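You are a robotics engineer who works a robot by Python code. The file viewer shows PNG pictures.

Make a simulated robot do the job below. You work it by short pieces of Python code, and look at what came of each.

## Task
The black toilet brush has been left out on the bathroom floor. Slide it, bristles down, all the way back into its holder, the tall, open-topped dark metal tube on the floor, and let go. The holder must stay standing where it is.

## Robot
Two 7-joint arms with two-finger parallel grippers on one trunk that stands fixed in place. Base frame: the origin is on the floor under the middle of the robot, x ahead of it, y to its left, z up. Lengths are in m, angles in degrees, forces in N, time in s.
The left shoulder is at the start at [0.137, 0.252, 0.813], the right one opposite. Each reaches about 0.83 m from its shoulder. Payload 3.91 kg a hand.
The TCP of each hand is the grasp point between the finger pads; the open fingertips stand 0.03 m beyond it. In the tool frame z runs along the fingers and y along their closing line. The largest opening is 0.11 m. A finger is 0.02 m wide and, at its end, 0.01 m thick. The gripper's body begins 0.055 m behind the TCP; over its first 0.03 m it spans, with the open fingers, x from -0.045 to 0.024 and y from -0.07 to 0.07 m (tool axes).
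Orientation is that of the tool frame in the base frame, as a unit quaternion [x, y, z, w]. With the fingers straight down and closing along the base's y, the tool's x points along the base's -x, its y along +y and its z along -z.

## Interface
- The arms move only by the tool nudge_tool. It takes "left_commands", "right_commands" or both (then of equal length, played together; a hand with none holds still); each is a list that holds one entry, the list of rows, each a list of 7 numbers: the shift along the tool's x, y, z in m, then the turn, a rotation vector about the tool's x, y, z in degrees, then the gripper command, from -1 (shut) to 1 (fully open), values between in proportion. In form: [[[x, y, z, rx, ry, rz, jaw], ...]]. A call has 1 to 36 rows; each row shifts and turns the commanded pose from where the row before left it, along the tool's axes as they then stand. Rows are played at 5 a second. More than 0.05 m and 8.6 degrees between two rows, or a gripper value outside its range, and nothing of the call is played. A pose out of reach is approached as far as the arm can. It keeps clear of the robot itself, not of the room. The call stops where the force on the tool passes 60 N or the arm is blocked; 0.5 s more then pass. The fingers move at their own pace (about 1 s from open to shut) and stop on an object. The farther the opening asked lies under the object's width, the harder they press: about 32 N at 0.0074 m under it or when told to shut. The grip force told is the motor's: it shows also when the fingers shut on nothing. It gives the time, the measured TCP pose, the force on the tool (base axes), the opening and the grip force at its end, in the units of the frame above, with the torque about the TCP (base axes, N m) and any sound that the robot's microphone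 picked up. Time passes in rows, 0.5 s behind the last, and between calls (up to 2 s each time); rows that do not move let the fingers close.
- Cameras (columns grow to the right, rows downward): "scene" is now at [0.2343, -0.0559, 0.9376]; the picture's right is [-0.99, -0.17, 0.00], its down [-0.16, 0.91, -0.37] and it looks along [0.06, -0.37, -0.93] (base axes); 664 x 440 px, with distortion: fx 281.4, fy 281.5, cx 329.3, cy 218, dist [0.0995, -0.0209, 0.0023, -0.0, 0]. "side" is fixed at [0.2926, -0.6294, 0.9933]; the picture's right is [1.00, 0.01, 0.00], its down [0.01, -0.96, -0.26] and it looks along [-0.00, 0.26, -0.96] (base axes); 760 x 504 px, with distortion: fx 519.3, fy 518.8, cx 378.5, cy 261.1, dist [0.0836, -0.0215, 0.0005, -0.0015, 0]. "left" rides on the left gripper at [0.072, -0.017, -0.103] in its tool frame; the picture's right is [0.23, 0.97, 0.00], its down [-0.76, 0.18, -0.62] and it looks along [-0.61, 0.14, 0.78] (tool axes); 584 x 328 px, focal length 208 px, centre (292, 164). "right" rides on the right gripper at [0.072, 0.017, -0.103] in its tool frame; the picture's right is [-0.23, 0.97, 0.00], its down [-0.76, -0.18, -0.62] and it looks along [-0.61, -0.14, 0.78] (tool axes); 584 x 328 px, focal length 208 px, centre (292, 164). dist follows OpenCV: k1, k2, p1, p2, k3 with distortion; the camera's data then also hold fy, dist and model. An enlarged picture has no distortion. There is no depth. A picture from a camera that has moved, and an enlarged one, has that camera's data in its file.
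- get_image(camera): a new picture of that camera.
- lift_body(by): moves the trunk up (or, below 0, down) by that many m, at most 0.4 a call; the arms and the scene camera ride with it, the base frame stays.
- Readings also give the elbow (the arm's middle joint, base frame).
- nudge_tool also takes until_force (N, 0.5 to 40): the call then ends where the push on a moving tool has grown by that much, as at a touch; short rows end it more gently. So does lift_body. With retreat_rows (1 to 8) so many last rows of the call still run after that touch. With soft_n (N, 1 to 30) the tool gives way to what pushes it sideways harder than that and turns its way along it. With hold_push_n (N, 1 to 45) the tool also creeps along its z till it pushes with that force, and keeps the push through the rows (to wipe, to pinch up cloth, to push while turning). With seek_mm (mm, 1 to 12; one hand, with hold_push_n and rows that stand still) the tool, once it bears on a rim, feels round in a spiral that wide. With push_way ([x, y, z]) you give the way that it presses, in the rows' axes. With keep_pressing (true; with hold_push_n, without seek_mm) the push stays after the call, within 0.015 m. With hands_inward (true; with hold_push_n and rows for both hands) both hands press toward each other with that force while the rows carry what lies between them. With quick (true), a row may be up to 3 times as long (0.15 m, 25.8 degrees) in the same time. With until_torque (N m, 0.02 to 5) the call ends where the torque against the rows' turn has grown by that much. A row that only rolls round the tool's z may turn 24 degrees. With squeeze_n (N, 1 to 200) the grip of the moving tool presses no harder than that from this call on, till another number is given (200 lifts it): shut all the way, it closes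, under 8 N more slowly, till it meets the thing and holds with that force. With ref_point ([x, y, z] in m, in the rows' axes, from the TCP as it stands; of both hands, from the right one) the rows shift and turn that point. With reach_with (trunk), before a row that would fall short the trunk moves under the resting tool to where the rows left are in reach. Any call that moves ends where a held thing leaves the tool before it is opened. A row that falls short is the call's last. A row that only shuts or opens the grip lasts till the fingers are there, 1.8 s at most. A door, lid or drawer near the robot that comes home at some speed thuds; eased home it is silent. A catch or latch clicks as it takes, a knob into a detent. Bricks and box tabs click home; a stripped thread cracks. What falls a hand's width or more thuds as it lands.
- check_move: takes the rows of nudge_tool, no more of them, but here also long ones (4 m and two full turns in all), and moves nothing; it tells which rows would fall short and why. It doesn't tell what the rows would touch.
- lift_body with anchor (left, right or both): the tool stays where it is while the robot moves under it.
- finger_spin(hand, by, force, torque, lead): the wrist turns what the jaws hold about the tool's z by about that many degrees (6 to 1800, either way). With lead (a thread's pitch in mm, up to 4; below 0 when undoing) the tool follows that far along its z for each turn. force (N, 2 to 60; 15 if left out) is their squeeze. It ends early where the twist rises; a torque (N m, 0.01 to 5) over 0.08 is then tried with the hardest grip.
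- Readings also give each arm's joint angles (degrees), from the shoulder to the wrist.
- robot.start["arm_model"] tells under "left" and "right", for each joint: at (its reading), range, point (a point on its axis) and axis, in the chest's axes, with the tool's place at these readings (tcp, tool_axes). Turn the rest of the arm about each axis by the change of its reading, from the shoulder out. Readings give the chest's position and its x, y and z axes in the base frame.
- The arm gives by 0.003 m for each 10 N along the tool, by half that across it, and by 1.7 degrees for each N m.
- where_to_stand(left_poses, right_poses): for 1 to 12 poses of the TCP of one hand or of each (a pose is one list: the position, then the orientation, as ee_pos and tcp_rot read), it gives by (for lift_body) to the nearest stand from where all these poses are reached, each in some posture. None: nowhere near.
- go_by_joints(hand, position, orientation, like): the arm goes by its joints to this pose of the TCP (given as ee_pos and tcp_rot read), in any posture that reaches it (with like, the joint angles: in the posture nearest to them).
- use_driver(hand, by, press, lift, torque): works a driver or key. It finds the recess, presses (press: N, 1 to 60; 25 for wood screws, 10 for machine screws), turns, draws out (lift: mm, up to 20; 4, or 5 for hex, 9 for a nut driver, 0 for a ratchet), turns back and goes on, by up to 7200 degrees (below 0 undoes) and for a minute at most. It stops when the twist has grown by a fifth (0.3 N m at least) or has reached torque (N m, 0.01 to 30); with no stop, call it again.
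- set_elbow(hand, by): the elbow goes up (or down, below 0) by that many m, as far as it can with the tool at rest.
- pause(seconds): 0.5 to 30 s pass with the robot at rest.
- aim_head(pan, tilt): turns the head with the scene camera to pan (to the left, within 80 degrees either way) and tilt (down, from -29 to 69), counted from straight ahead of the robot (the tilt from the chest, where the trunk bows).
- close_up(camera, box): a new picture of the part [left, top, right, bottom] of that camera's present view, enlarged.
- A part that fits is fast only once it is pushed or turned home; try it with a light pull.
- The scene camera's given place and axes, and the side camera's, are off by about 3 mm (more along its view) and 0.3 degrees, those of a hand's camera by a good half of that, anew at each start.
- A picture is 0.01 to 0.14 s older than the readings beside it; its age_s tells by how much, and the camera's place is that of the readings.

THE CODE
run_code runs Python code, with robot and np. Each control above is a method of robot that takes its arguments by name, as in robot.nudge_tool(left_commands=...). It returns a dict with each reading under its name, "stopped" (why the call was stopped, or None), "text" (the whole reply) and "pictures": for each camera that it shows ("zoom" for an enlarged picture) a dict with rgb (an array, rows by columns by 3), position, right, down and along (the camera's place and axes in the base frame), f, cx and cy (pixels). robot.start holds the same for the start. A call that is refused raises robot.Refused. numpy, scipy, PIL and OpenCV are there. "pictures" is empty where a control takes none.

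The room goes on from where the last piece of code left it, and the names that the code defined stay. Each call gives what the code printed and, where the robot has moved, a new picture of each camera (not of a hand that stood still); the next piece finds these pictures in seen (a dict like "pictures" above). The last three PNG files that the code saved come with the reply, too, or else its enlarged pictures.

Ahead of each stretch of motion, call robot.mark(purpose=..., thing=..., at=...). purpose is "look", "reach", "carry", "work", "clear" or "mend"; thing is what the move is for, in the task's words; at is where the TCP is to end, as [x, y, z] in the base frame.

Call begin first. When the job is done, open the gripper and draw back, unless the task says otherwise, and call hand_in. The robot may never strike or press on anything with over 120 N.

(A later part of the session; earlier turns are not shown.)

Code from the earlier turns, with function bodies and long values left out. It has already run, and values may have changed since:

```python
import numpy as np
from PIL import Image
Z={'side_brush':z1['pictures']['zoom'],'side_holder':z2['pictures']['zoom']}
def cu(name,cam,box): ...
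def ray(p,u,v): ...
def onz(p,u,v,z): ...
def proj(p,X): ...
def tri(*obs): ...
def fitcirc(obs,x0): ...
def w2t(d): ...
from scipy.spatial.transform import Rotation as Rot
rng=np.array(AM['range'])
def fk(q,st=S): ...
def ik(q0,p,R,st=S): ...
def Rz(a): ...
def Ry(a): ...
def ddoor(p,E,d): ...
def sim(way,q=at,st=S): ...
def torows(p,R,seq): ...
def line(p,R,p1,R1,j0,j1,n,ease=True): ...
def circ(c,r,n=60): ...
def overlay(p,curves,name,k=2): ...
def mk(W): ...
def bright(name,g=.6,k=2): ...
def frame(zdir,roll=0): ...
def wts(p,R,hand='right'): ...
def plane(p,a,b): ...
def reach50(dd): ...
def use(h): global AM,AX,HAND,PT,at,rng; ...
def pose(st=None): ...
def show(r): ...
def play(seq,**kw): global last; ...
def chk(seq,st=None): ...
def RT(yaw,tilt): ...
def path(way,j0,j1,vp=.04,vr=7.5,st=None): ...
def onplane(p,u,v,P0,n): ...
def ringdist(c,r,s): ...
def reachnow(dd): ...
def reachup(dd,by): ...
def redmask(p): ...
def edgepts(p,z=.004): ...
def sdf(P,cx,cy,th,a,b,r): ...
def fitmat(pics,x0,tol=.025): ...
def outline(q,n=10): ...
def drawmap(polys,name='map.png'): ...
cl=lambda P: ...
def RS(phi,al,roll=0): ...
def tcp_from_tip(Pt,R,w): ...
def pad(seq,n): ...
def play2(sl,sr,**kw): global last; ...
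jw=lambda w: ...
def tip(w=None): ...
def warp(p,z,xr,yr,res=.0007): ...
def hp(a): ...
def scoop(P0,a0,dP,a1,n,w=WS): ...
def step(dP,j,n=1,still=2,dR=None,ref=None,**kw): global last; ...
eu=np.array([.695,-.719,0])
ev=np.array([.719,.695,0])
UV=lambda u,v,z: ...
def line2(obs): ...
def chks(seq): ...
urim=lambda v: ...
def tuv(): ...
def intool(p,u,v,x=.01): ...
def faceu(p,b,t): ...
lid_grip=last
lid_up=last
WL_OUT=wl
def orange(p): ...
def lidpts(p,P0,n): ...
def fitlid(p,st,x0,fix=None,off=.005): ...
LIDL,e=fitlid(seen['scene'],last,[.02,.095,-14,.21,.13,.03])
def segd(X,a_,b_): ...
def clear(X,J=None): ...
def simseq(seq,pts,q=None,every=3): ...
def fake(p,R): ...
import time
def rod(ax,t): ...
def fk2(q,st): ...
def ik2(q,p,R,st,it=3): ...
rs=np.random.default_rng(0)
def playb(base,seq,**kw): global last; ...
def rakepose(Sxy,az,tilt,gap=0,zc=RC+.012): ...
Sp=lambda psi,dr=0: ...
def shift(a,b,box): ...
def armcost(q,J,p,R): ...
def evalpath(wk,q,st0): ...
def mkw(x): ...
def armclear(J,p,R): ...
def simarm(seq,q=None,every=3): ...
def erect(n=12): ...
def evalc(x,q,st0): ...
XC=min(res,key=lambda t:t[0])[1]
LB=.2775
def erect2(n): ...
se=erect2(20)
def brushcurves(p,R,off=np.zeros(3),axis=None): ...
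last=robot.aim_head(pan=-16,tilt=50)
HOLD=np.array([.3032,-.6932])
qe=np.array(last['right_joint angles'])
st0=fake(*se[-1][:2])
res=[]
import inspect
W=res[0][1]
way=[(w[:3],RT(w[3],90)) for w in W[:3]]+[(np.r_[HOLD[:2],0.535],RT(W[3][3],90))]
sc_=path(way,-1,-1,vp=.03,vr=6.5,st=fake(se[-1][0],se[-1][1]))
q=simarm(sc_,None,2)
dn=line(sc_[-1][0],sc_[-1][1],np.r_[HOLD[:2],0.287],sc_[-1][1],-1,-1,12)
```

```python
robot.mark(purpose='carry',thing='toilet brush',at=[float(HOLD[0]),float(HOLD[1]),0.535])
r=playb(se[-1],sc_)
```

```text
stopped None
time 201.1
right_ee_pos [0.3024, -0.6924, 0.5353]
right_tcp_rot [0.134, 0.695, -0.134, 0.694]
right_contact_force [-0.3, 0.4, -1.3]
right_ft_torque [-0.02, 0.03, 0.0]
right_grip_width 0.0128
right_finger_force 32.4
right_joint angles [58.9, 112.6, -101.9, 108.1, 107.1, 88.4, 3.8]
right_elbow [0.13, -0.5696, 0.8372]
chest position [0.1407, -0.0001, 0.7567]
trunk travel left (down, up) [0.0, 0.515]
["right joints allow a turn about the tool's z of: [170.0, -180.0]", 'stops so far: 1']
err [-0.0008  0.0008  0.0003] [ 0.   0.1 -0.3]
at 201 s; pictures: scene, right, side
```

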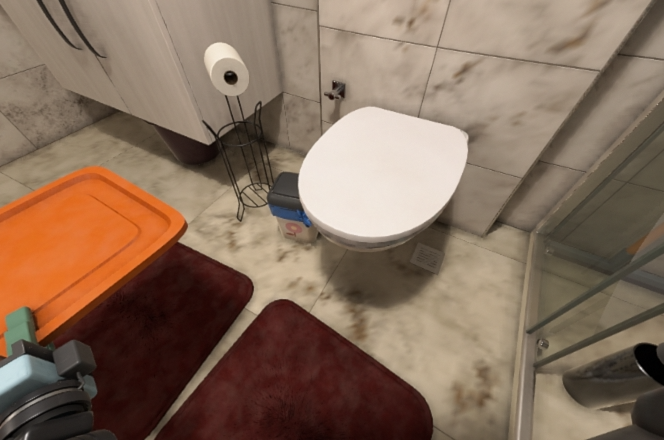

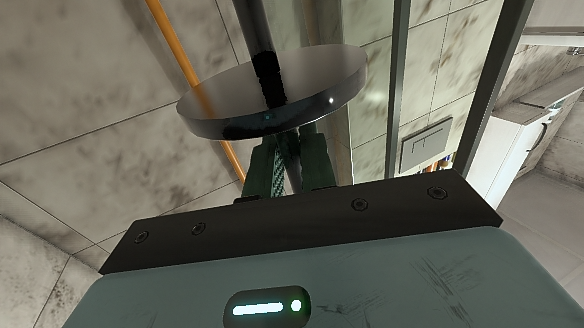

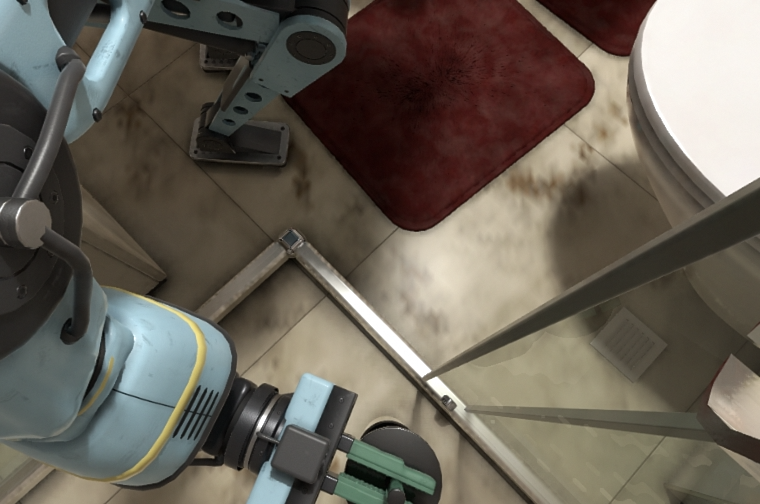

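```python
p,R=pose()
cu('al_side','side',[330,390,450,504]);cu('al_scene','scene',[560,310,664,414])
cv=brushcurves(p,R)+[circ(np.r_[HOLD[:2],.236],.043,40),circ(np.r_[HOLD[:2],.236],.040,40)]
overlay(Z['al_side'],cv,'o1.png',2);overlay(Z['al_scene'],cv,'o2.png',2);overlay(seen['right'],cv,'o3.png',2)
```

```text
al_side {'position': array([ 0.2926, -0.6294,  0.9933]), 'right': array([1.    , 0.0059, 0.    ]), 'down': array([ 0.0057, -0.9649, -0.2625]), 'along': array([-0.0015,  0.2625, -0.9649]), 'f': 2365.4, 'cx': 327.5, 'cy': -584.2, 'age_s': 0.079, 'rgb': (505, 760, 3)}
al_scene {'position': array([ 0.3196, -0.0212,  0.8855]), 'right': array([-0.2752, -0.9614,  0.    ]), 'down': array([-0.7367,  0.2109, -0.6425]), 'along': array([ 0.6177, -0.1768, -0.7663]), 'f': 1273.6, 'cx': -782.5, 'cy': -377.4, 'age_s': 0.04, 'rgb': (441, 664, 3)}
at 201 s; pictures: o1.png, o2.png, o3.png
```

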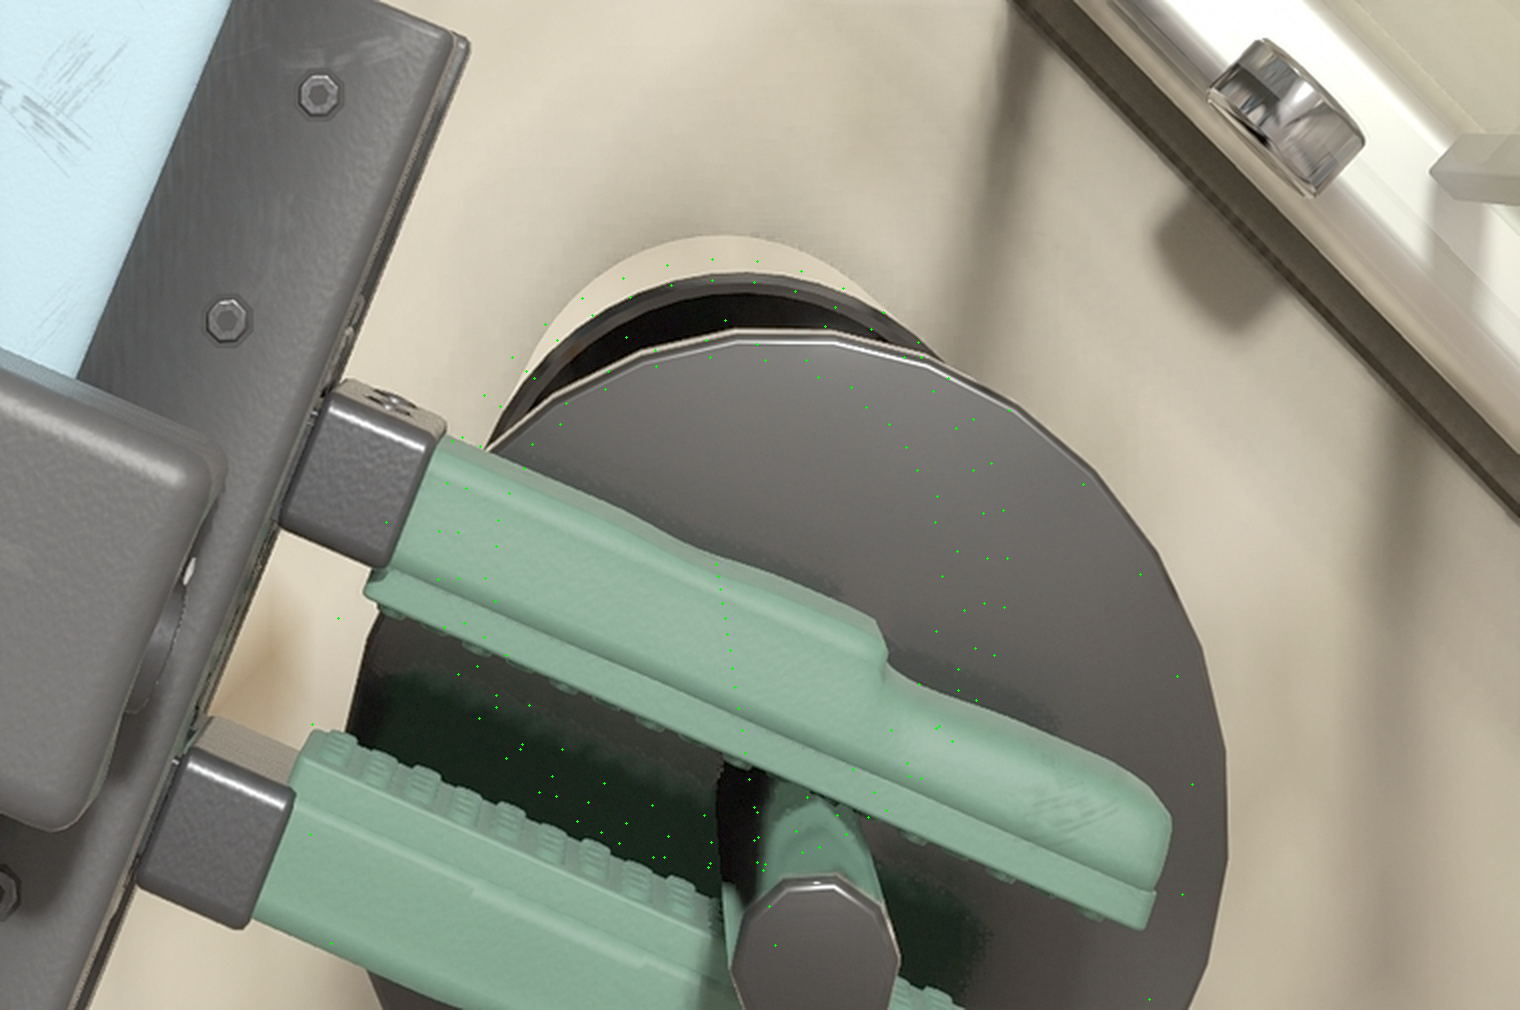

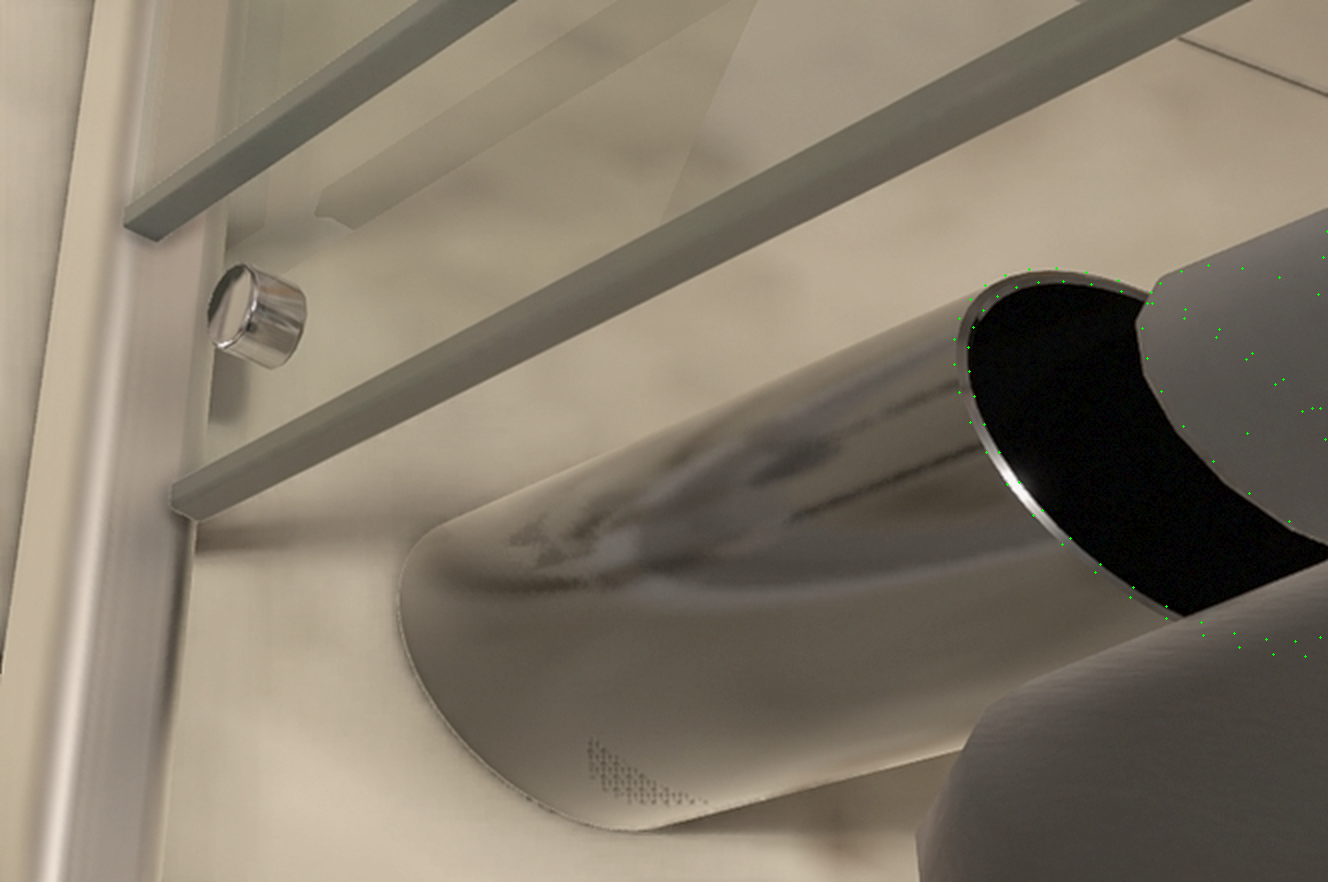

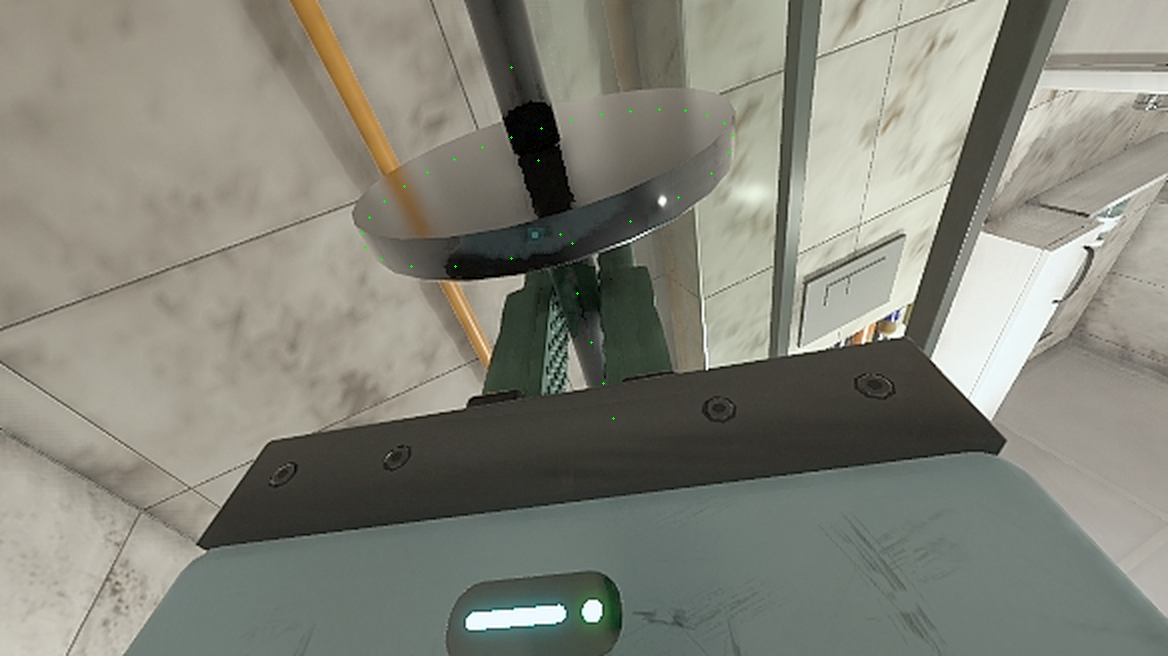

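```python
pc,Rc,_=sc_[-1]
zs=list(np.linspace(.535,.294,23)[1:])+list(np.linspace(.294,.280,13)[1:])
dn=[(np.array([pc[0],pc[1]-.0005*min(1,(i+1)/2),z]),Rc,-1) for i,z in enumerate(zs)]
print(len(dn),chks(dn));simarm(dn,None,4)
```

```text
34 every row is in reach
3 [ 0.3  -0.69  0.49] [  59  105 -103  102  108   90    3] elb [ 0.14 -0.58  0.8 ] {'Rdoor': 0.082, 'Ldoor': 0.154, 'washer': 0.205, 'body': 0.263, 'holder': 0.217}
7 [ 0.3  -0.69  0.45] [  59   97 -105   96  110   92    3] elb [ 0.14 -0.59  0.75] {'Rdoor': 0.082, 'Ldoor': 0.158, 'washer': 0.207, 'body': 0.263, 'holder': 0.179}
11 [ 0.3  -0.69  0.4 ] [  59   89 -106   88  112   94    3] elb [ 0.15 -0.58  0.71] {'Rdoor': 0.082, 'Ldoor': 0.159, 'washer': 0.21, 'body': 0.262, 'holder': 0.143}
15 [ 0.3  -0.69  0.36] [  58   81 -107   78  114   95    5] elb [ 0.16 -0.58  0.66] {'Rdoor': 0.082, 'Ldoor': 0.16, 'washer': 0.213, 'body': 0.259, 'holder': 0.11}
19 [ 0.3  -0.69  0.32] [  56   73 -107   67  117   95    8] elb [ 0.16 -0.56  0.62] {'Rdoor': 0.082, 'Ldoor': 0.16, 'washer': 0.215, 'body': 0.252, 'holder': 0.082}
23 [ 0.3  -0.69  0.29] [  54   68 -107   60  119   94   11] elb [ 0.16 -0.55  0.59] {'Rdoor': 0.082, 'Ldoor': 0.16, 'washer': 0.216, 'body': 0.247, 'holder': 0.069}
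27 [ 0.3  -0.69  0.29] [  54   67 -107   58  119   94   11] elb [ 0.16 -0.55  0.58] {'Rdoor': 0.082, 'Ldoor': 0.159, 'washer': 0.216, 'body': 0.246, 'holder': 0.067}
31 [ 0.3  -0.69  0.28] [  54   66 -107   57  119   94   12] elb [ 0.16 -0.54  0.58] {'Rdoor': 0.082, 'Ldoor': 0.159, 'washer': 0.216, 'body': 0.245, 'holder': 0.065}
33 [ 0.3  -0.69  0.28] [  54   65 -107   56  120   93   12] elb [ 0.16 -0.54  0.58] {'Rdoor': 0.082, 'Ldoor': 0.159, 'washer': 0.216, 'body': 0.244, 'holder': 0.064}
at 201 s; pictures: scene, side
```

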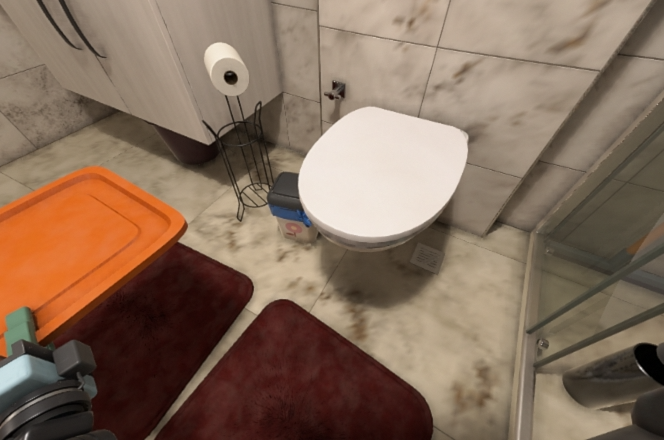

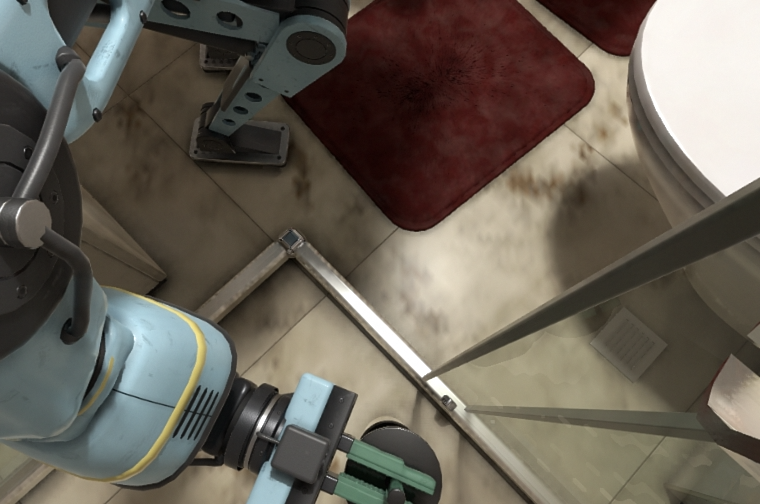

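```python
robot.mark(purpose='carry',thing='toilet brush',at=[float(HOLD[0]),float(HOLD[1]),0.287])
r=playb(sc_[-1],dn,until_force=3.5)
cu('in_side','side',[330,390,450,504]);cu('in_scene','scene',[560,310,664,414])
```

```text
stopped stopped in row 31 (right hand): the force on the tool changed by as much as was asked; the commanded pose now lies on the row's line, as far along as the tool got
time 213.0
right_ee_pos [0.3014, -0.6928, 0.285]
right_tcp_rot [0.134, 0.694, -0.134, 0.694]
right_contact_force [-0.6, 0.1, -0.3]
right_ft_torque [-0.02, -0.02, 0.02]
right_grip_width 0.0128
right_finger_force 31.9
right_joint angles [53.6, 66.1, -106.5, 57.7, 119.5, 94.0, 11.5]
right_elbow [0.1645, -0.5453, 0.5794]
chest position [0.1407, 0.0, 0.7565]
trunk travel left (down, up) [0.001, 0.515]
["right joints allow a turn about the tool's z of: [160.0, -190.0]", 'stops so far: 1', "stopped in row 31 (right hand): the force on the tool changed by as much as was asked; the commanded pose now lies on the row's line, as far along as the tool got"]
err [-0.0018  0.0009  0.005 ] [-0.  -0.  -0.3]
in_side {'position': array([ 0.2926, -0.6294,  0.9933]), 'right': array([1.    , 0.0059, 0.    ]), 'down': array([ 0.0057, -0.9649, -0.2625]), 'along': array([-0.0015,  0.2625, -0.9649]), 'f': 2365.4, 'cx': 327.5, 'cy': -584.2, 'age_s': 0.076, 'rgb': (505, 760, 3)}
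in_scene {'position': array([ 0.3196, -0.0211,  0.8853]), 'right': array([-2.753e-01, -9.614e-01,  1.000e-04]), 'down': array([-0.7367,  0.2108, -0.6425]), 'along': array([ 0.6177, -0.177 , -0.7663]), 'f': 1273.6, 'cx': -782.5, 'cy': -377.4, 'age_s': 0.038, 'rgb': (441, 664, 3)}
at 213 s; pictures: scene, right, side, in_side.png, in_scene.png
```

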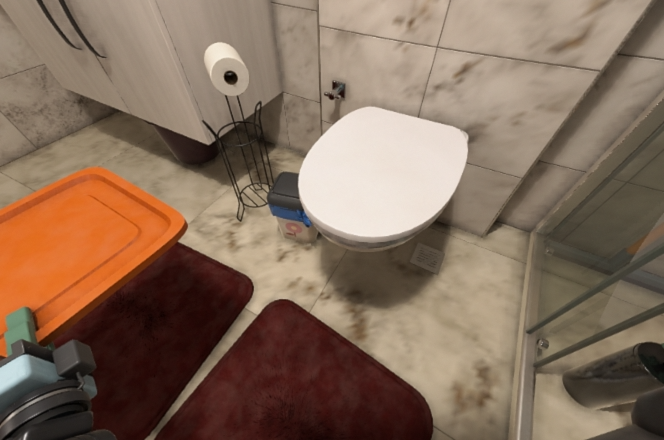

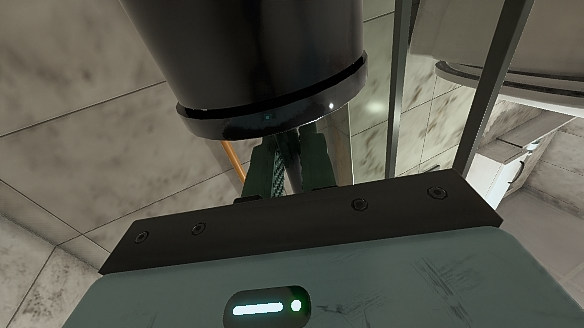

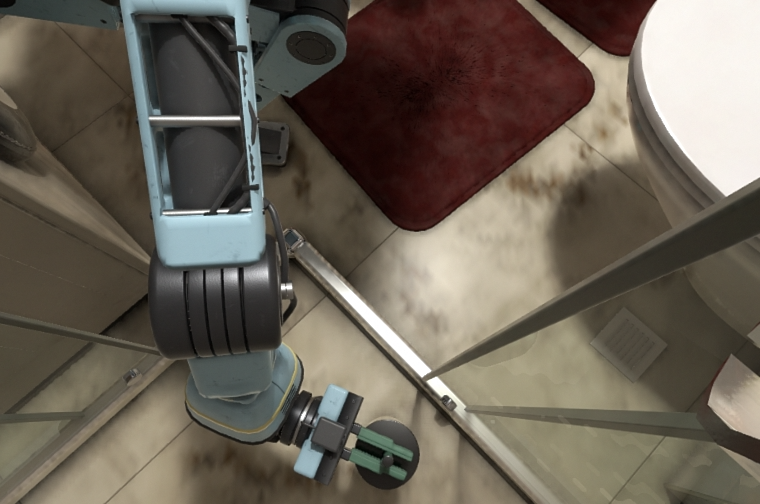

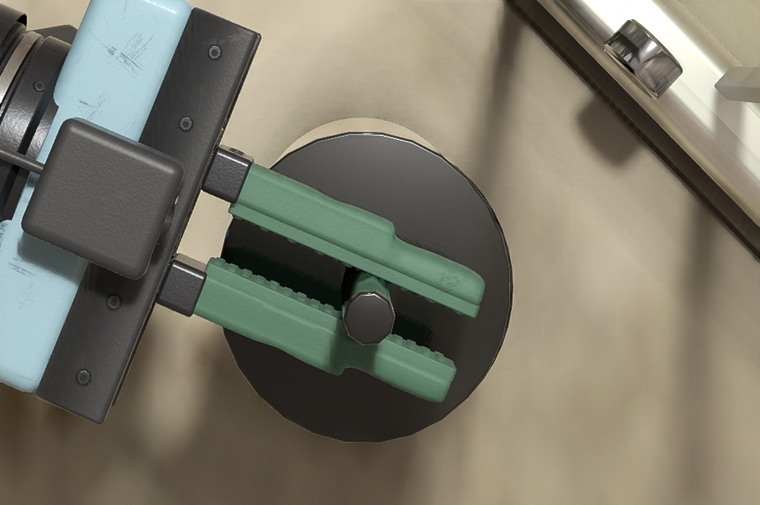

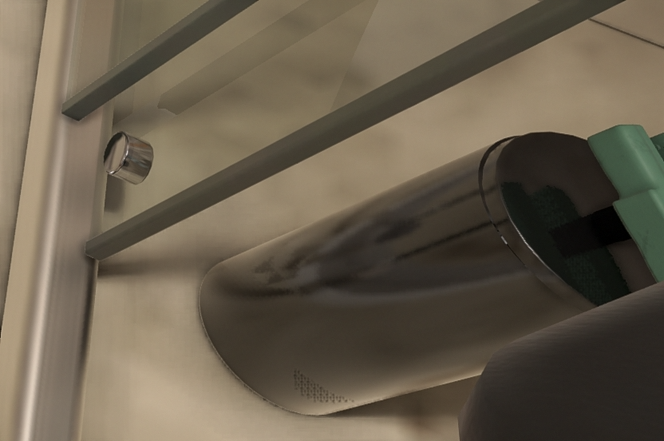

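```python
p,R=pose()
J=jw(.06)
way=[(p-.045*R[:,2]+[0,0,.035],R),(np.array([.245,-.66,.41]),RT(-18,90)),(np.array([.25,-.615,.52]),RT(-10,90))]
wd=[(p,R,J)]+path(way,J,J,vp=.028,vr=6)
print(len(wd),chks(wd));simarm(wd,None,2)
for a,b,c in wd: print(np.round(b.T@(np.r_[HOLD[:2],a[2]]-a),3),round(a[2],3))
```

```text
13 every row is in reach
1 [ 0.29 -0.69  0.29] [  53   67 -107   60  119   95   11] elb [ 0.16 -0.55  0.59] {'Rdoor': 0.088, 'Ldoor': 0.152, 'washer': 0.215, 'body': 0.247, 'holder': 0.077}
3 [ 0.26 -0.68  0.32] [  51   73 -108   71  118  101    8] elb [ 0.15 -0.56  0.62] {'Rdoor': 0.113, 'Ldoor': 0.124, 'washer': 0.211, 'body': 0.251, 'holder': 0.121}
5 [ 0.25 -0.67  0.37] [  51   82 -109   83  114  105    5] elb [ 0.15 -0.58  0.66] {'Rdoor': 0.127, 'Ldoor': 0.108, 'washer': 0.209, 'body': 0.258, 'holder': 0.163}
7 [ 0.25 -0.66  0.42] [  52   91 -110   94  107  105    2] elb [ 0.15 -0.59  0.72] {'Rdoor': 0.127, 'Ldoor': 0.105, 'washer': 0.208, 'body': 0.262, 'holder': 0.2}
9 [ 0.25 -0.64  0.47] [  52  100 -109  103  100  105    0] elb [ 0.14 -0.58  0.77] {'Rdoor': 0.123, 'Ldoor': 0.102, 'washer': 0.207, 'body': 0.263, 'holder': 0.24}
11 [ 0.25 -0.62  0.51] [  51  107 -109  111   94  105   -2] elb [ 0.14 -0.58  0.81] {'Rdoor': 0.12, 'Ldoor': 0.099, 'washer': 0.201, 'body': 0.263, 'holder': 0.275}
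12 [ 0.25 -0.62  0.52] [  51  108 -108  112   93  105   -2] elb [ 0.14 -0.58  0.82] {'Rdoor': 0.119, 'Ldoor': 0.098, 'washer': 0.2, 'body': 0.262, 'holder': 0.282}
[0.    0.    0.002] 0.285
[0.   0.   0.01] 0.29
[0.    0.001 0.025] 0.299
[0.    0.    0.045] 0.317
[ 0.    -0.001  0.057] 0.341
[-0.    -0.004  0.063] 0.368
[-0.    -0.009  0.065] 0.394
[-0.    -0.017  0.066] 0.421
[-0.    -0.027  0.067] 0.446
[-0.    -0.04   0.067] 0.471
[-0.    -0.053  0.067] 0.496
[-0.    -0.063  0.066] 0.512
[-0.    -0.068  0.066] 0.52
at 213 s; pictures: scene, side
```

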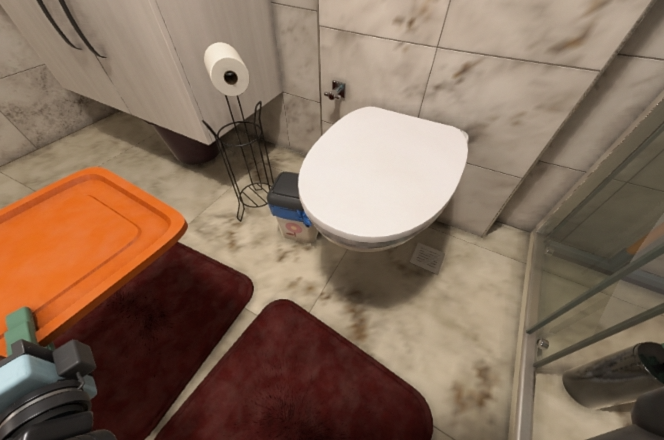

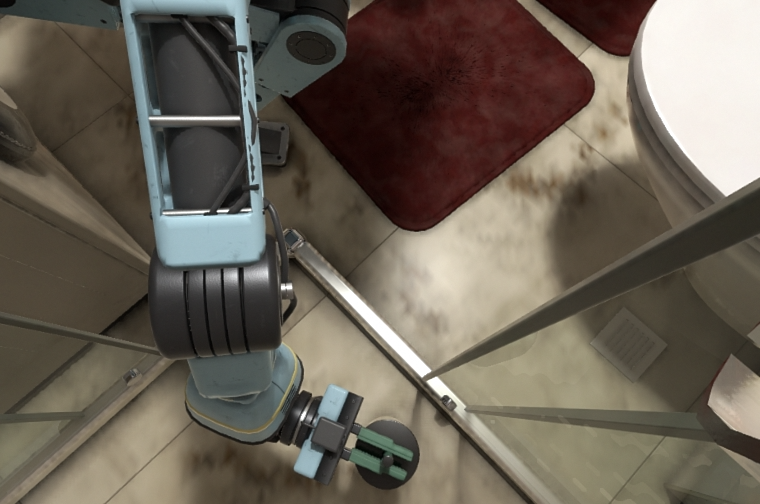

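```python
way=[(p-.045*R[:,2]+[0,0,.035],R),(np.array([.246,-.665,.41]),RT(-22,90)),(np.array([.25,-.63,.52]),RT(-20,90))]
wd=[(p,R,J)]+path(way,J,J,vp=.028,vr=6)
t=chks(wd);print(t);simarm(wd,None,3)
assert t.startswith('every row')
robot.mark(purpose='clear',thing='toilet brush',at=[.25,-.63,.52])
r=play(wd)
cu('in_side2','side',[330,390,450,504]);cu('in_scene2','scene',[560,310,664,414])
```

```text
every row is in reach
2 [ 0.28 -0.68  0.3 ] [  52   69 -107   64  119   98    9] elb [ 0.16 -0.55  0.6 ] {'Rdoor': 0.098, 'Ldoor': 0.14, 'washer': 0.213, 'body': 0.248, 'holder': 0.094}
5 [ 0.25 -0.67  0.37] [  51   81 -109   84  115  105    4] elb [ 0.15 -0.58  0.66] {'Rdoor': 0.125, 'Ldoor': 0.11, 'washer': 0.21, 'body': 0.258, 'holder': 0.161}
8 [ 0.25 -0.66  0.45] [  52   96 -109  101  109  105    0] elb [ 0.14 -0.59  0.74] {'Rdoor': 0.122, 'Ldoor': 0.107, 'washer': 0.207, 'body': 0.263, 'holder': 0.217}
11 [ 0.25 -0.63  0.51] [  52  107 -108  114  104  104   -3] elb [ 0.14 -0.58  0.81] {'Rdoor': 0.116, 'Ldoor': 0.103, 'washer': 0.198, 'body': 0.262, 'holder': 0.274}
12 [ 0.25 -0.63  0.52] [  51  109 -108  116  103  104   -3] elb [ 0.14 -0.58  0.82] {'Rdoor': 0.116, 'Ldoor': 0.103, 'washer': 0.196, 'body': 0.262, 'holder': 0.281}
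stopped None
time 216.5
right_ee_pos [0.2515, -0.6305, 0.5187]
right_tcp_rot [0.124, 0.698, -0.124, 0.694]
right_contact_force [0.6, 0.1, -0.2]
right_ft_torque [0.0, 0.0, -0.04]
right_grip_width 0.0595
right_finger_force 0.1
right_joint angles [50.1, 108.9, -106.7, 115.9, 103.5, 104.0, -3.0]
right_elbow [0.1419, -0.5741, 0.8213]
chest position [0.1414, 0.0001, 0.7559]
trunk travel left (down, up) [0.001, 0.515]
["right joints allow a turn about the tool's z of: [170.0, -170.0]", 'stops so far: 1']
in_side2 {'position': array([ 0.2926, -0.6294,  0.9933]), 'right': array([1.    , 0.0059, 0.    ]), 'down': array([ 0.0057, -0.9649, -0.2625]), 'along': array([-0.0015,  0.2625, -0.9649]), 'f': 2365.4, 'cx': 327.5, 'cy': -584.2, 'age_s': 0.115, 'rgb': (505, 760, 3)}
in_scene2 {'position': array([ 0.3196, -0.0211,  0.8846]), 'right': array([-2.753e-01, -9.614e-01,  1.000e-04]), 'down': array([-0.7367,  0.2108, -0.6425]), 'along': array([ 0.6177, -0.177 , -0.7663]), 'f': 1273.6, 'cx': -782.5, 'cy': -377.4, 'age_s': 0.043, 'rgb': (441, 664, 3)}
at 216 s; pictures: scene, right, side, in_side2.png, in_scene2.png
```

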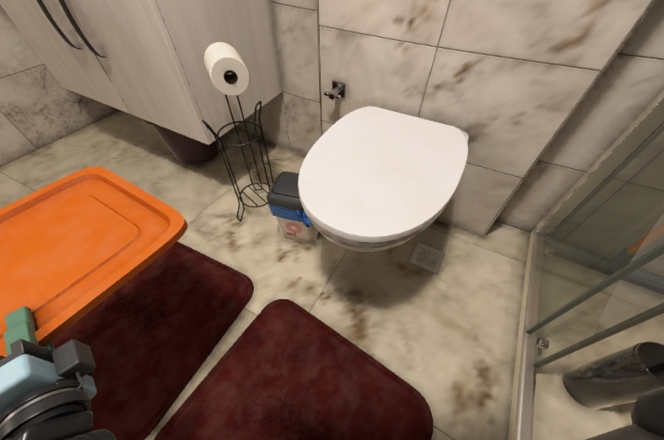

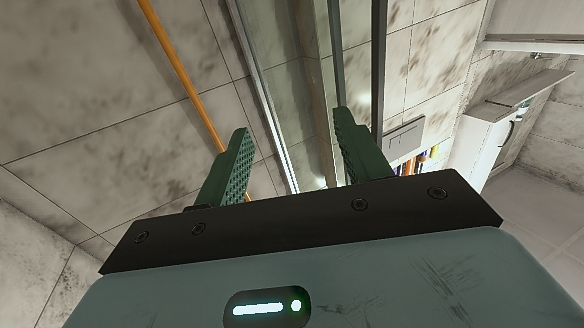

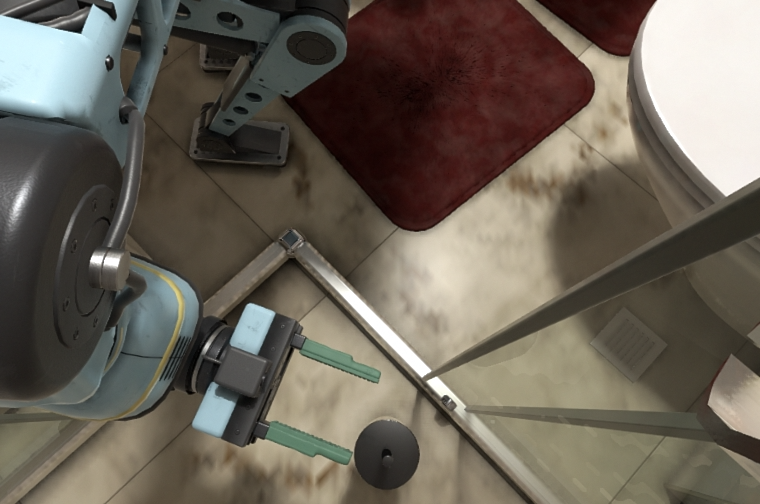

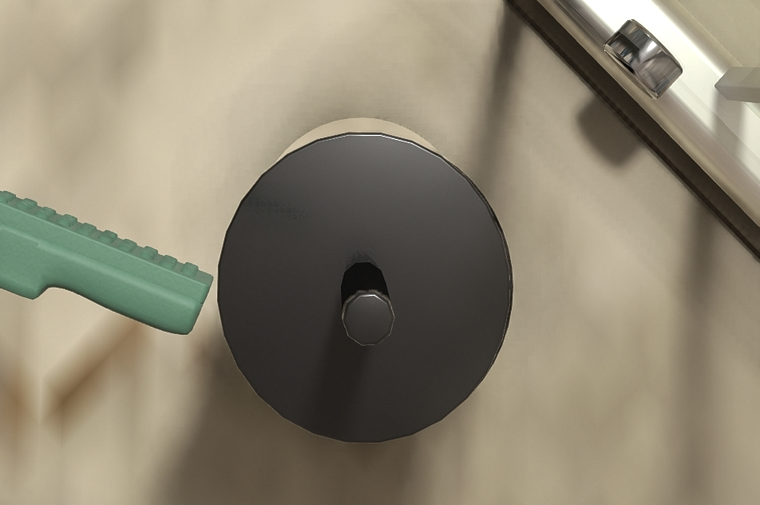

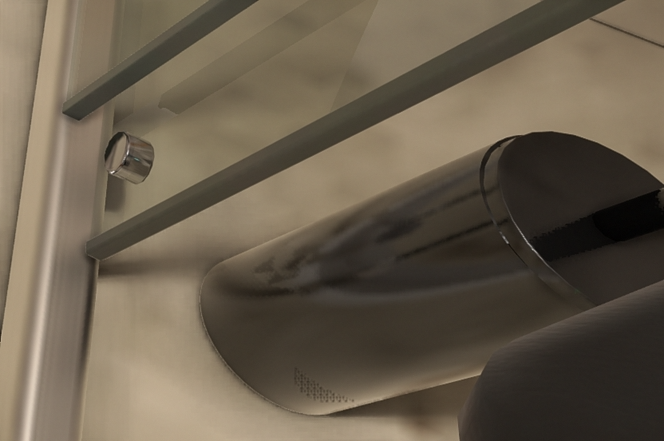

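```python
use('left')
for w in WL_OUT: print(np.round(w[0],4),np.round(w[1][:,2],3))
for n,s in [('up',lid_up),('grip',lid_grip)]:
    print(n,{k:s[k] for k in s if k.startswith('left_') or k.startswith('chest')},list(s['pictures']))
print(list(Z))
now=robot.get_image(camera='left')['pictures']['left'];Z['lid_now']=now
ims=[lid_grip['pictures'].get('left'),lid_up['pictures'].get('left'),now]
ims=[i['rgb'] for i in ims if i is not None]
Image.fromarray((255*(np.vstack(ims)/255.)**.7).astype(np.uint8)).save('a.png')
Image.fromarray((255*(Z['box_before']['rgb']/255.)**.7).astype(np.uint8)).save('b.png')
Image.fromarray((255*(np.vstack([Z['box3']['rgb'],Z['box4']['rgb']])/255.)**.7).astype(np.uint8)).save('c.png')
```

```text
[0.1953 0.467  0.34  ] [-0.419  0.897 -0.139]
[0.3463 0.4043 0.42  ] [ 0.173  0.982 -0.07 ]
[0.56 0.31 0.5 ] [ 0.906  0.423 -0.   ]
[0.63 0.16 0.56] [ 0.819 -0.574 -0.   ]
[0.53 0.08 0.57] [ 0.105 -0.995 -0.   ]
up {'left_ee_pos': [0.147, 0.4936, 0.3158], 'left_tcp_rot': [-0.2, 0.743, 0.617, -0.165], 'left_contact_force': [1.6, -1.5, -2.9], 'left_mean force': [1.56, -1.75, -2.34], 'left_ft_torque': [-0.31, -0.31, 0.09], 'left_grip_width': 0.0106, 'left_finger_force': 31.7, 'left_joint angles': [8.9, -4.6, 17.6, 111.9, -68.7, -97.6, 18.3], 'left_elbow': [-0.0324, 0.2348, 0.4621], 'chest position': [0.1406, 0.0, 0.7567], 'chest axes': [[0.6748, -0.0001, -0.738], [0.0, 1.0, -0.0001], [0.738, 0.0001, 0.6748]]} []
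grip {'left_ee_pos': [0.1462, 0.4919, 0.2854], 'left_tcp_rot': [-0.201, 0.736, 0.626, -0.163], 'left_contact_force': [2.3, 0.6, -0.3], 'left_mean force': [1.21, -0.76, -0.12], 'left_ft_torque': [0.44, -0.24, 0.08], 'left_grip_width': 0.0107, 'left_finger_force': 31.9, 'left_joint angles': [11.3, -4.1, 17.0, 104.1, -69.8, -96.4, 24.1], 'left_elbow': [-0.0197, 0.2397, 0.457], 'chest position': [0.1406, -0.0001, 0.7567], 'chest axes': [[0.6749, 0.0, -0.738], [0.0, 1.0, 0.0001], [0.738, 0.0, 0.6749]]} []
['side_brush', 'side_holder', 'r_holder', 'r_brush', 'l_brush', 'side_door', 'side_ldoor', 'scene_top', 'r_brush2', 'r_grip', 'now_right', 'now_left', 'now_side', 'r3', 's3', 'l3', 'now2_right', 'now2_left', 'now2_side', 'now2_scene', 'r4', 's4', 'c4', 'look1', 'r5', 's5', 'look2', 'look3', 'look4', 'look5', 'r6', 'look6', 'mat_edge', 'loof', 'look7', 'hip', 'b7', 'h7', 'b8', 'legs', 'm0', 'm1', 'r_mat', 'tipz', 'tl', 'sc0', 'sc1', 'sc2', 'sc3', 'sc4', 'sc5', 'sc6', 'sc7', 'box1', 'box2', 'box3', 'box4', 'box_before', 'box5', 'box6', 'box7', 'lid_grip', 'box8', 'ho_scene', 'ho_left', 'lidR0', 'k1', 'k2', 'side_door2', 'k3', 'k4', 'k5', 'bs', 'bc', 'g1', 'g2', 'g2b', 'g3', 'g4', 'u1', 'u2', 'now_scene', 'al_side', 'al_scene', 'in_side', 'in_scene', 'in_side2', 'in_scene2']
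at 216 s; pictures: a.png, b.png, c.png
```

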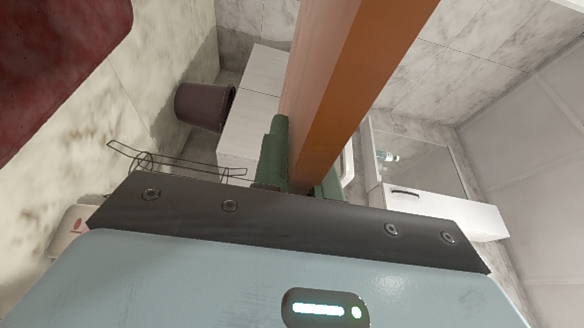

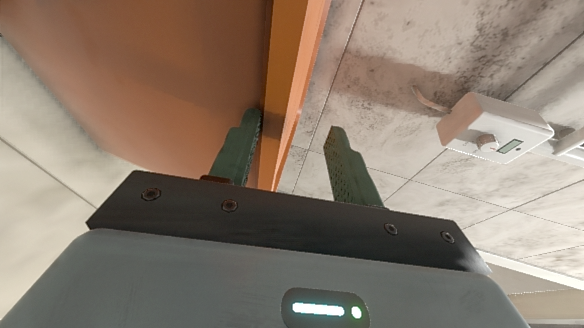

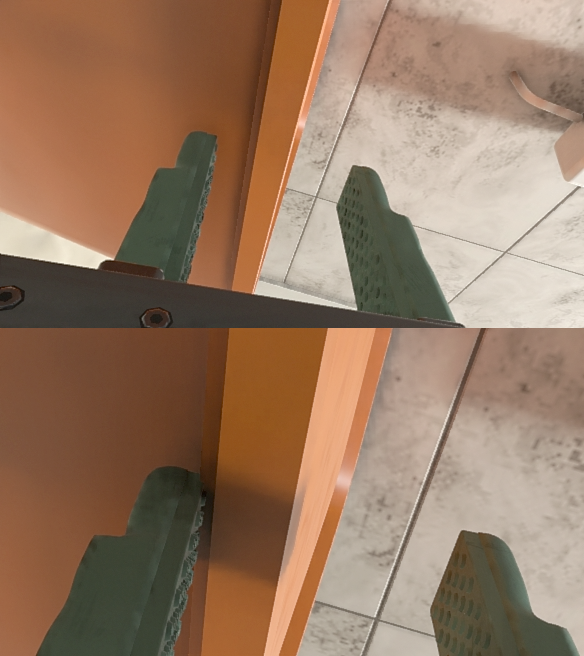

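```python
def tile(names,file,cols=2):
    ims=[np.array(Image.fromarray(Z[n]['rgb']).resize((584,328))) for n in names]
    while len(ims)%cols: ims.append(ims[0]*0)
    Image.fromarray((255*(np.vstack([np.hstack(ims[i:i+cols]) for i in range(0,len(ims),cols)])/255.)**.7).astype(np.uint8)).save(file)
tile(['box1','box2','box5','box6','box7','lid_grip','box8','ho_left'],'a.png')
tile(['sc0','sc1','sc2','sc3','sc4','sc5','sc6','sc7'],'b.png')
for n in ['box1','box2','box3','box4','box_before','box5','box6','box7','lid_grip','box8']:print(n,np.round(Z[n]['position'],4),np.round(Z[n]['along'],3),Z[n]['f'])
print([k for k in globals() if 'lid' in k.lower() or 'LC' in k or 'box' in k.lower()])
```

```text
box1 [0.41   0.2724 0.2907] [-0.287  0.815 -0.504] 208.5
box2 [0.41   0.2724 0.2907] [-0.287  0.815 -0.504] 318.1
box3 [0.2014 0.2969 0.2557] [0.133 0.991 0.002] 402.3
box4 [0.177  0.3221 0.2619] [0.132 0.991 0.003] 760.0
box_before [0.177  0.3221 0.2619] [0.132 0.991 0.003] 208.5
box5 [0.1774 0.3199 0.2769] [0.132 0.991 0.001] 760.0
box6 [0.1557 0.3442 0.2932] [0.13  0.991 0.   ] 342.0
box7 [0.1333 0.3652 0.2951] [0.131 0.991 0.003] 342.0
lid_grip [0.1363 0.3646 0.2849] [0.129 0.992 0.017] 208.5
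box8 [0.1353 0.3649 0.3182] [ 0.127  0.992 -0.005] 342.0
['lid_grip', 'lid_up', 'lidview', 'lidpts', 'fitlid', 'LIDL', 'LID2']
at 216 s; pictures: a.png, b.png
```

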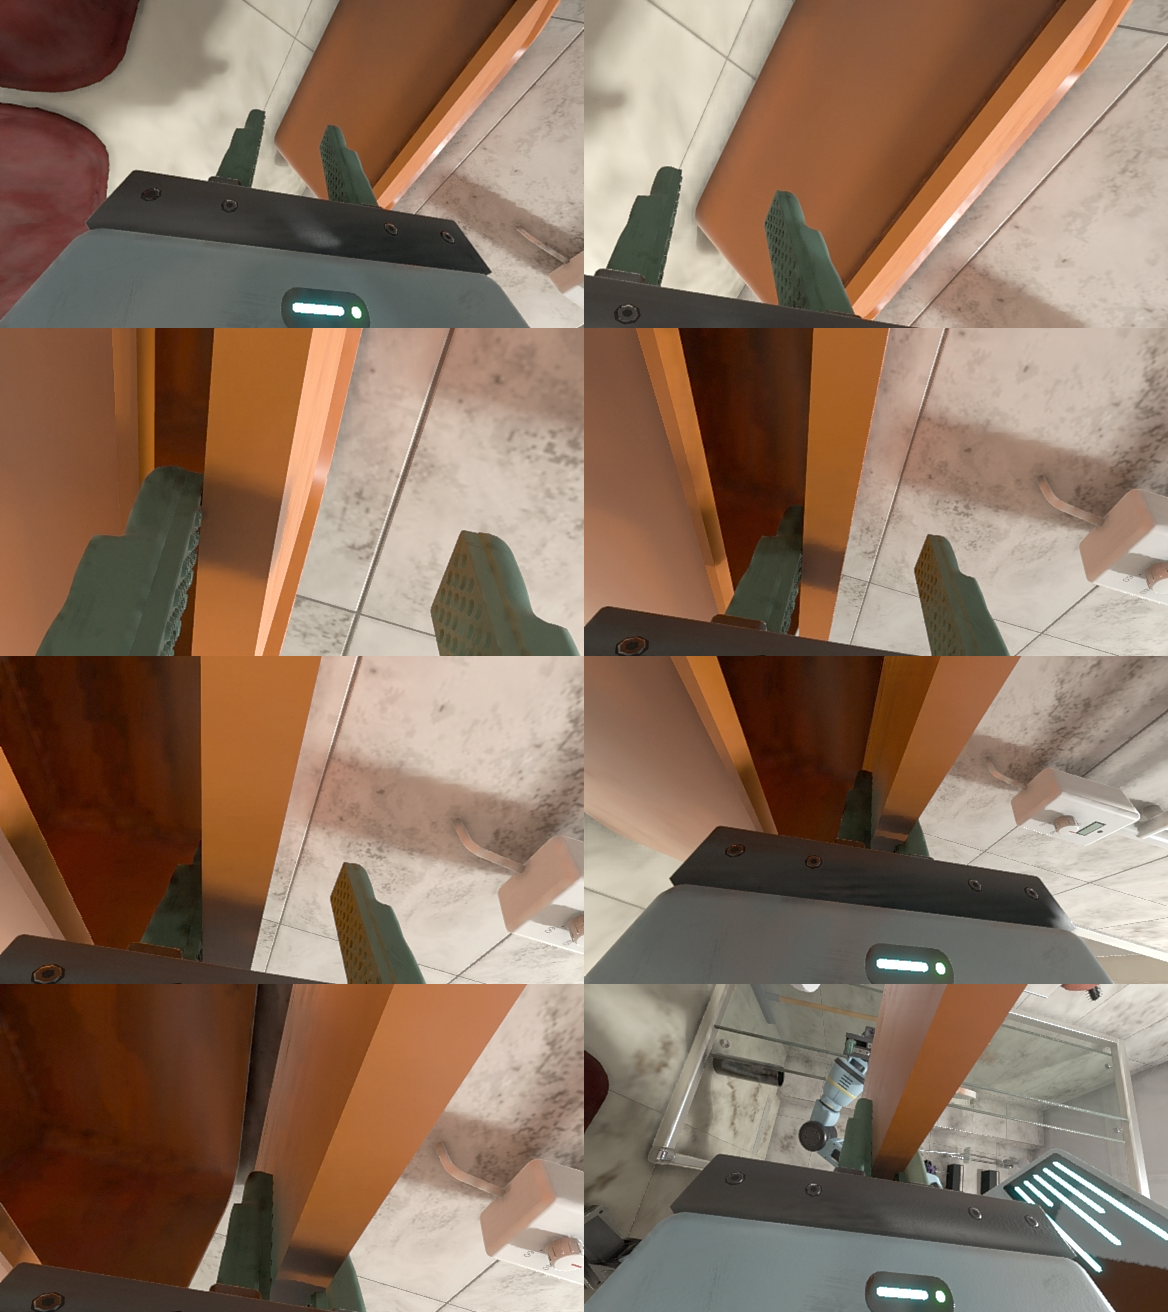

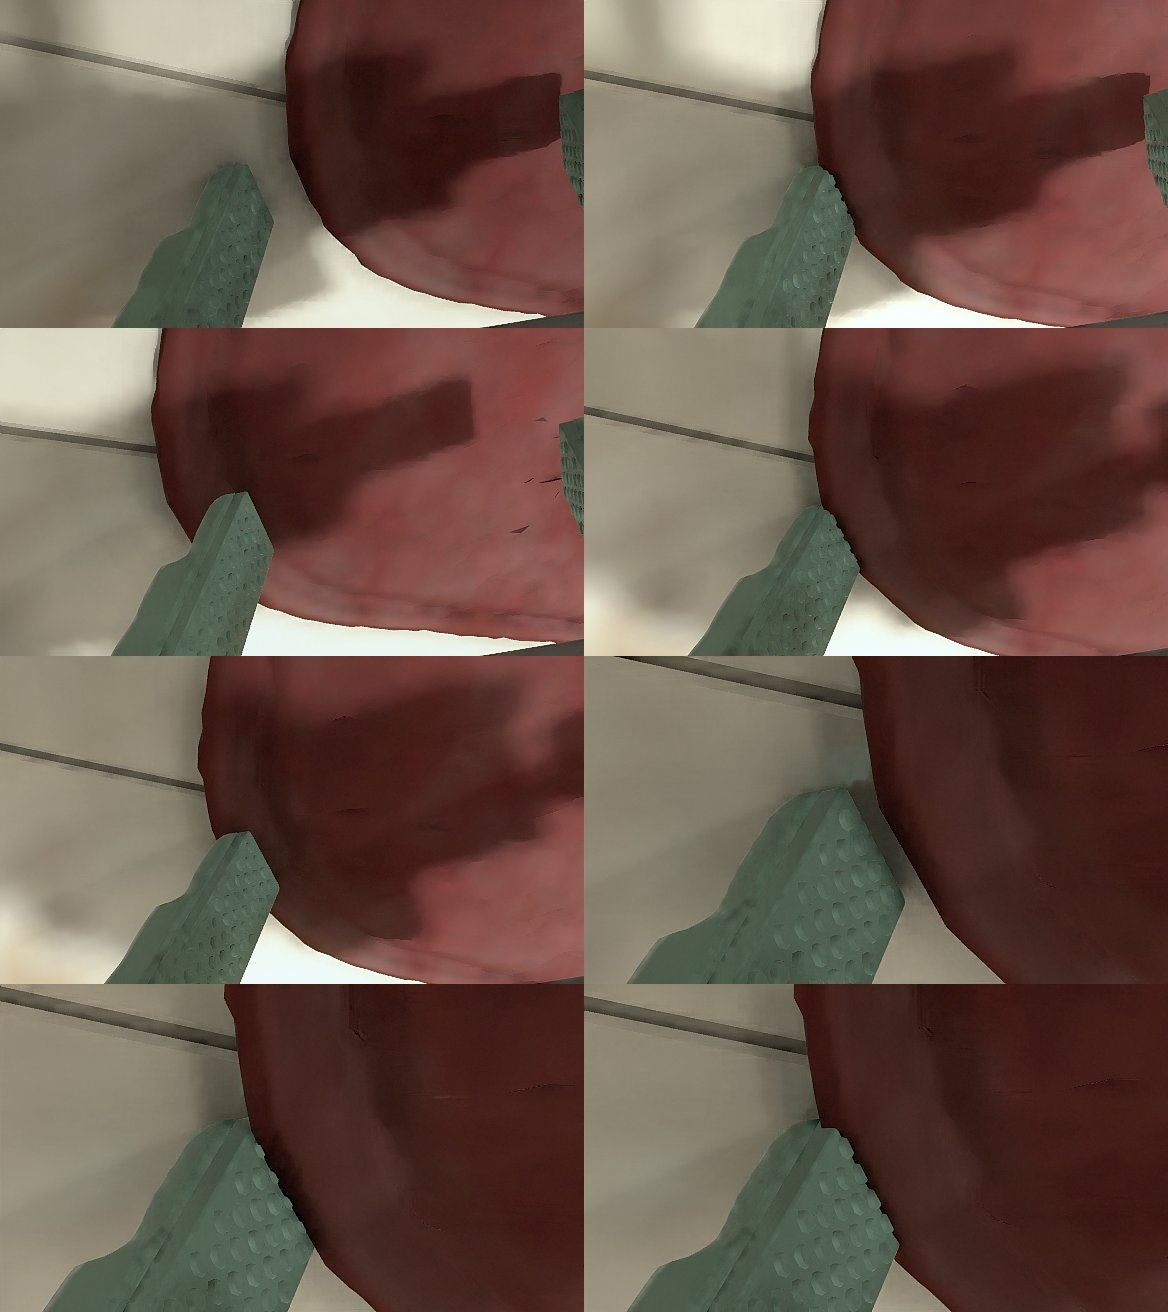

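```python
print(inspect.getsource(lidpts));print(LIDL)
pg,Rg=pose(lid_grip);pu,Ru=pose(lid_up)
print(np.round(np.degrees(Rot.from_matrix(Rg@RS(120,80).T).as_rotvec()),2),np.round(np.degrees(Rot.from_matrix(Ru@RS(120,80).T).as_rotvec()),2))
print(eu,ev)
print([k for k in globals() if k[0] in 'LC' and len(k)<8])
```

```text
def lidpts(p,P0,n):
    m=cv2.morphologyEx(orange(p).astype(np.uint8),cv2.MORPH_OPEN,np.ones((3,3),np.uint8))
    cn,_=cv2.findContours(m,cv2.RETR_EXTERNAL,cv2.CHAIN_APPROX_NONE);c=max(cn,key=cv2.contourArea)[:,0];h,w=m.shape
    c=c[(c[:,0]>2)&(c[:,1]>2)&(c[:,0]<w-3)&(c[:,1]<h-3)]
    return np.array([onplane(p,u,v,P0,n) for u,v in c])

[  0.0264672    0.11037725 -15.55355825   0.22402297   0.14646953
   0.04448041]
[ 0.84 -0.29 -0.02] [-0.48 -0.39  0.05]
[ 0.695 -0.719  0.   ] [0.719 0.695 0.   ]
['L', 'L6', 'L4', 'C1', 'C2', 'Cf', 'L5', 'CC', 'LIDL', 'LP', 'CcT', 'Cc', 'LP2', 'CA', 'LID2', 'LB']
at 216 s; pictures: none, as the robot has not moved
```

```python
def lidout(p,R,sg=1):
    cx,cz,a,hx,hz,rr=LIDL;a=np.radians(a)*sg;pts=[]
    for sx,sz,t0 in [(1,1,0),(-1,1,90),(-1,-1,180),(1,-1,270)]:
        for t in np.radians(np.linspace(t0,t0+90,6)):pts.append([sx*(hx-rr)+rr*np.cos(t),sz*(hz-rr)+rr*np.sin(t)])
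    P=np.array(pts)@np.array([[np.cos(a),np.sin(a)],[-np.sin(a),np.cos(a)]])+[cx,cz]
    return p+P[:,:1]*R[:,0]+P[:,1:]*R[:,2]
def uvz(X):return np.c_[X@eu,X@ev,X[:,2]]
for sg in (1,-1):
    print(sg);print(np.round(uvz(lidout(pg,Rg,sg))[[0,5,6,11,12,17,18,23]],3))
```

```text
1
[[-0.46   0.221  0.258]
 [-0.505  0.265  0.249]
 [-0.513  0.623  0.238]
 [-0.47   0.669  0.243]
 [-0.269  0.675  0.276]
 [-0.224  0.631  0.285]
 [-0.215  0.273  0.296]
 [-0.258  0.227  0.291]]
-1
[[-0.561  0.303  0.239]
 [-0.578  0.364  0.235]
 [-0.401  0.676  0.254]
 [-0.342  0.693  0.264]
 [-0.167  0.593  0.295]
 [-0.151  0.532  0.3  ]
 [-0.327  0.22   0.28 ]
 [-0.387  0.203  0.27 ]]
at 216 s; pictures: none, as the robot has not moved
```

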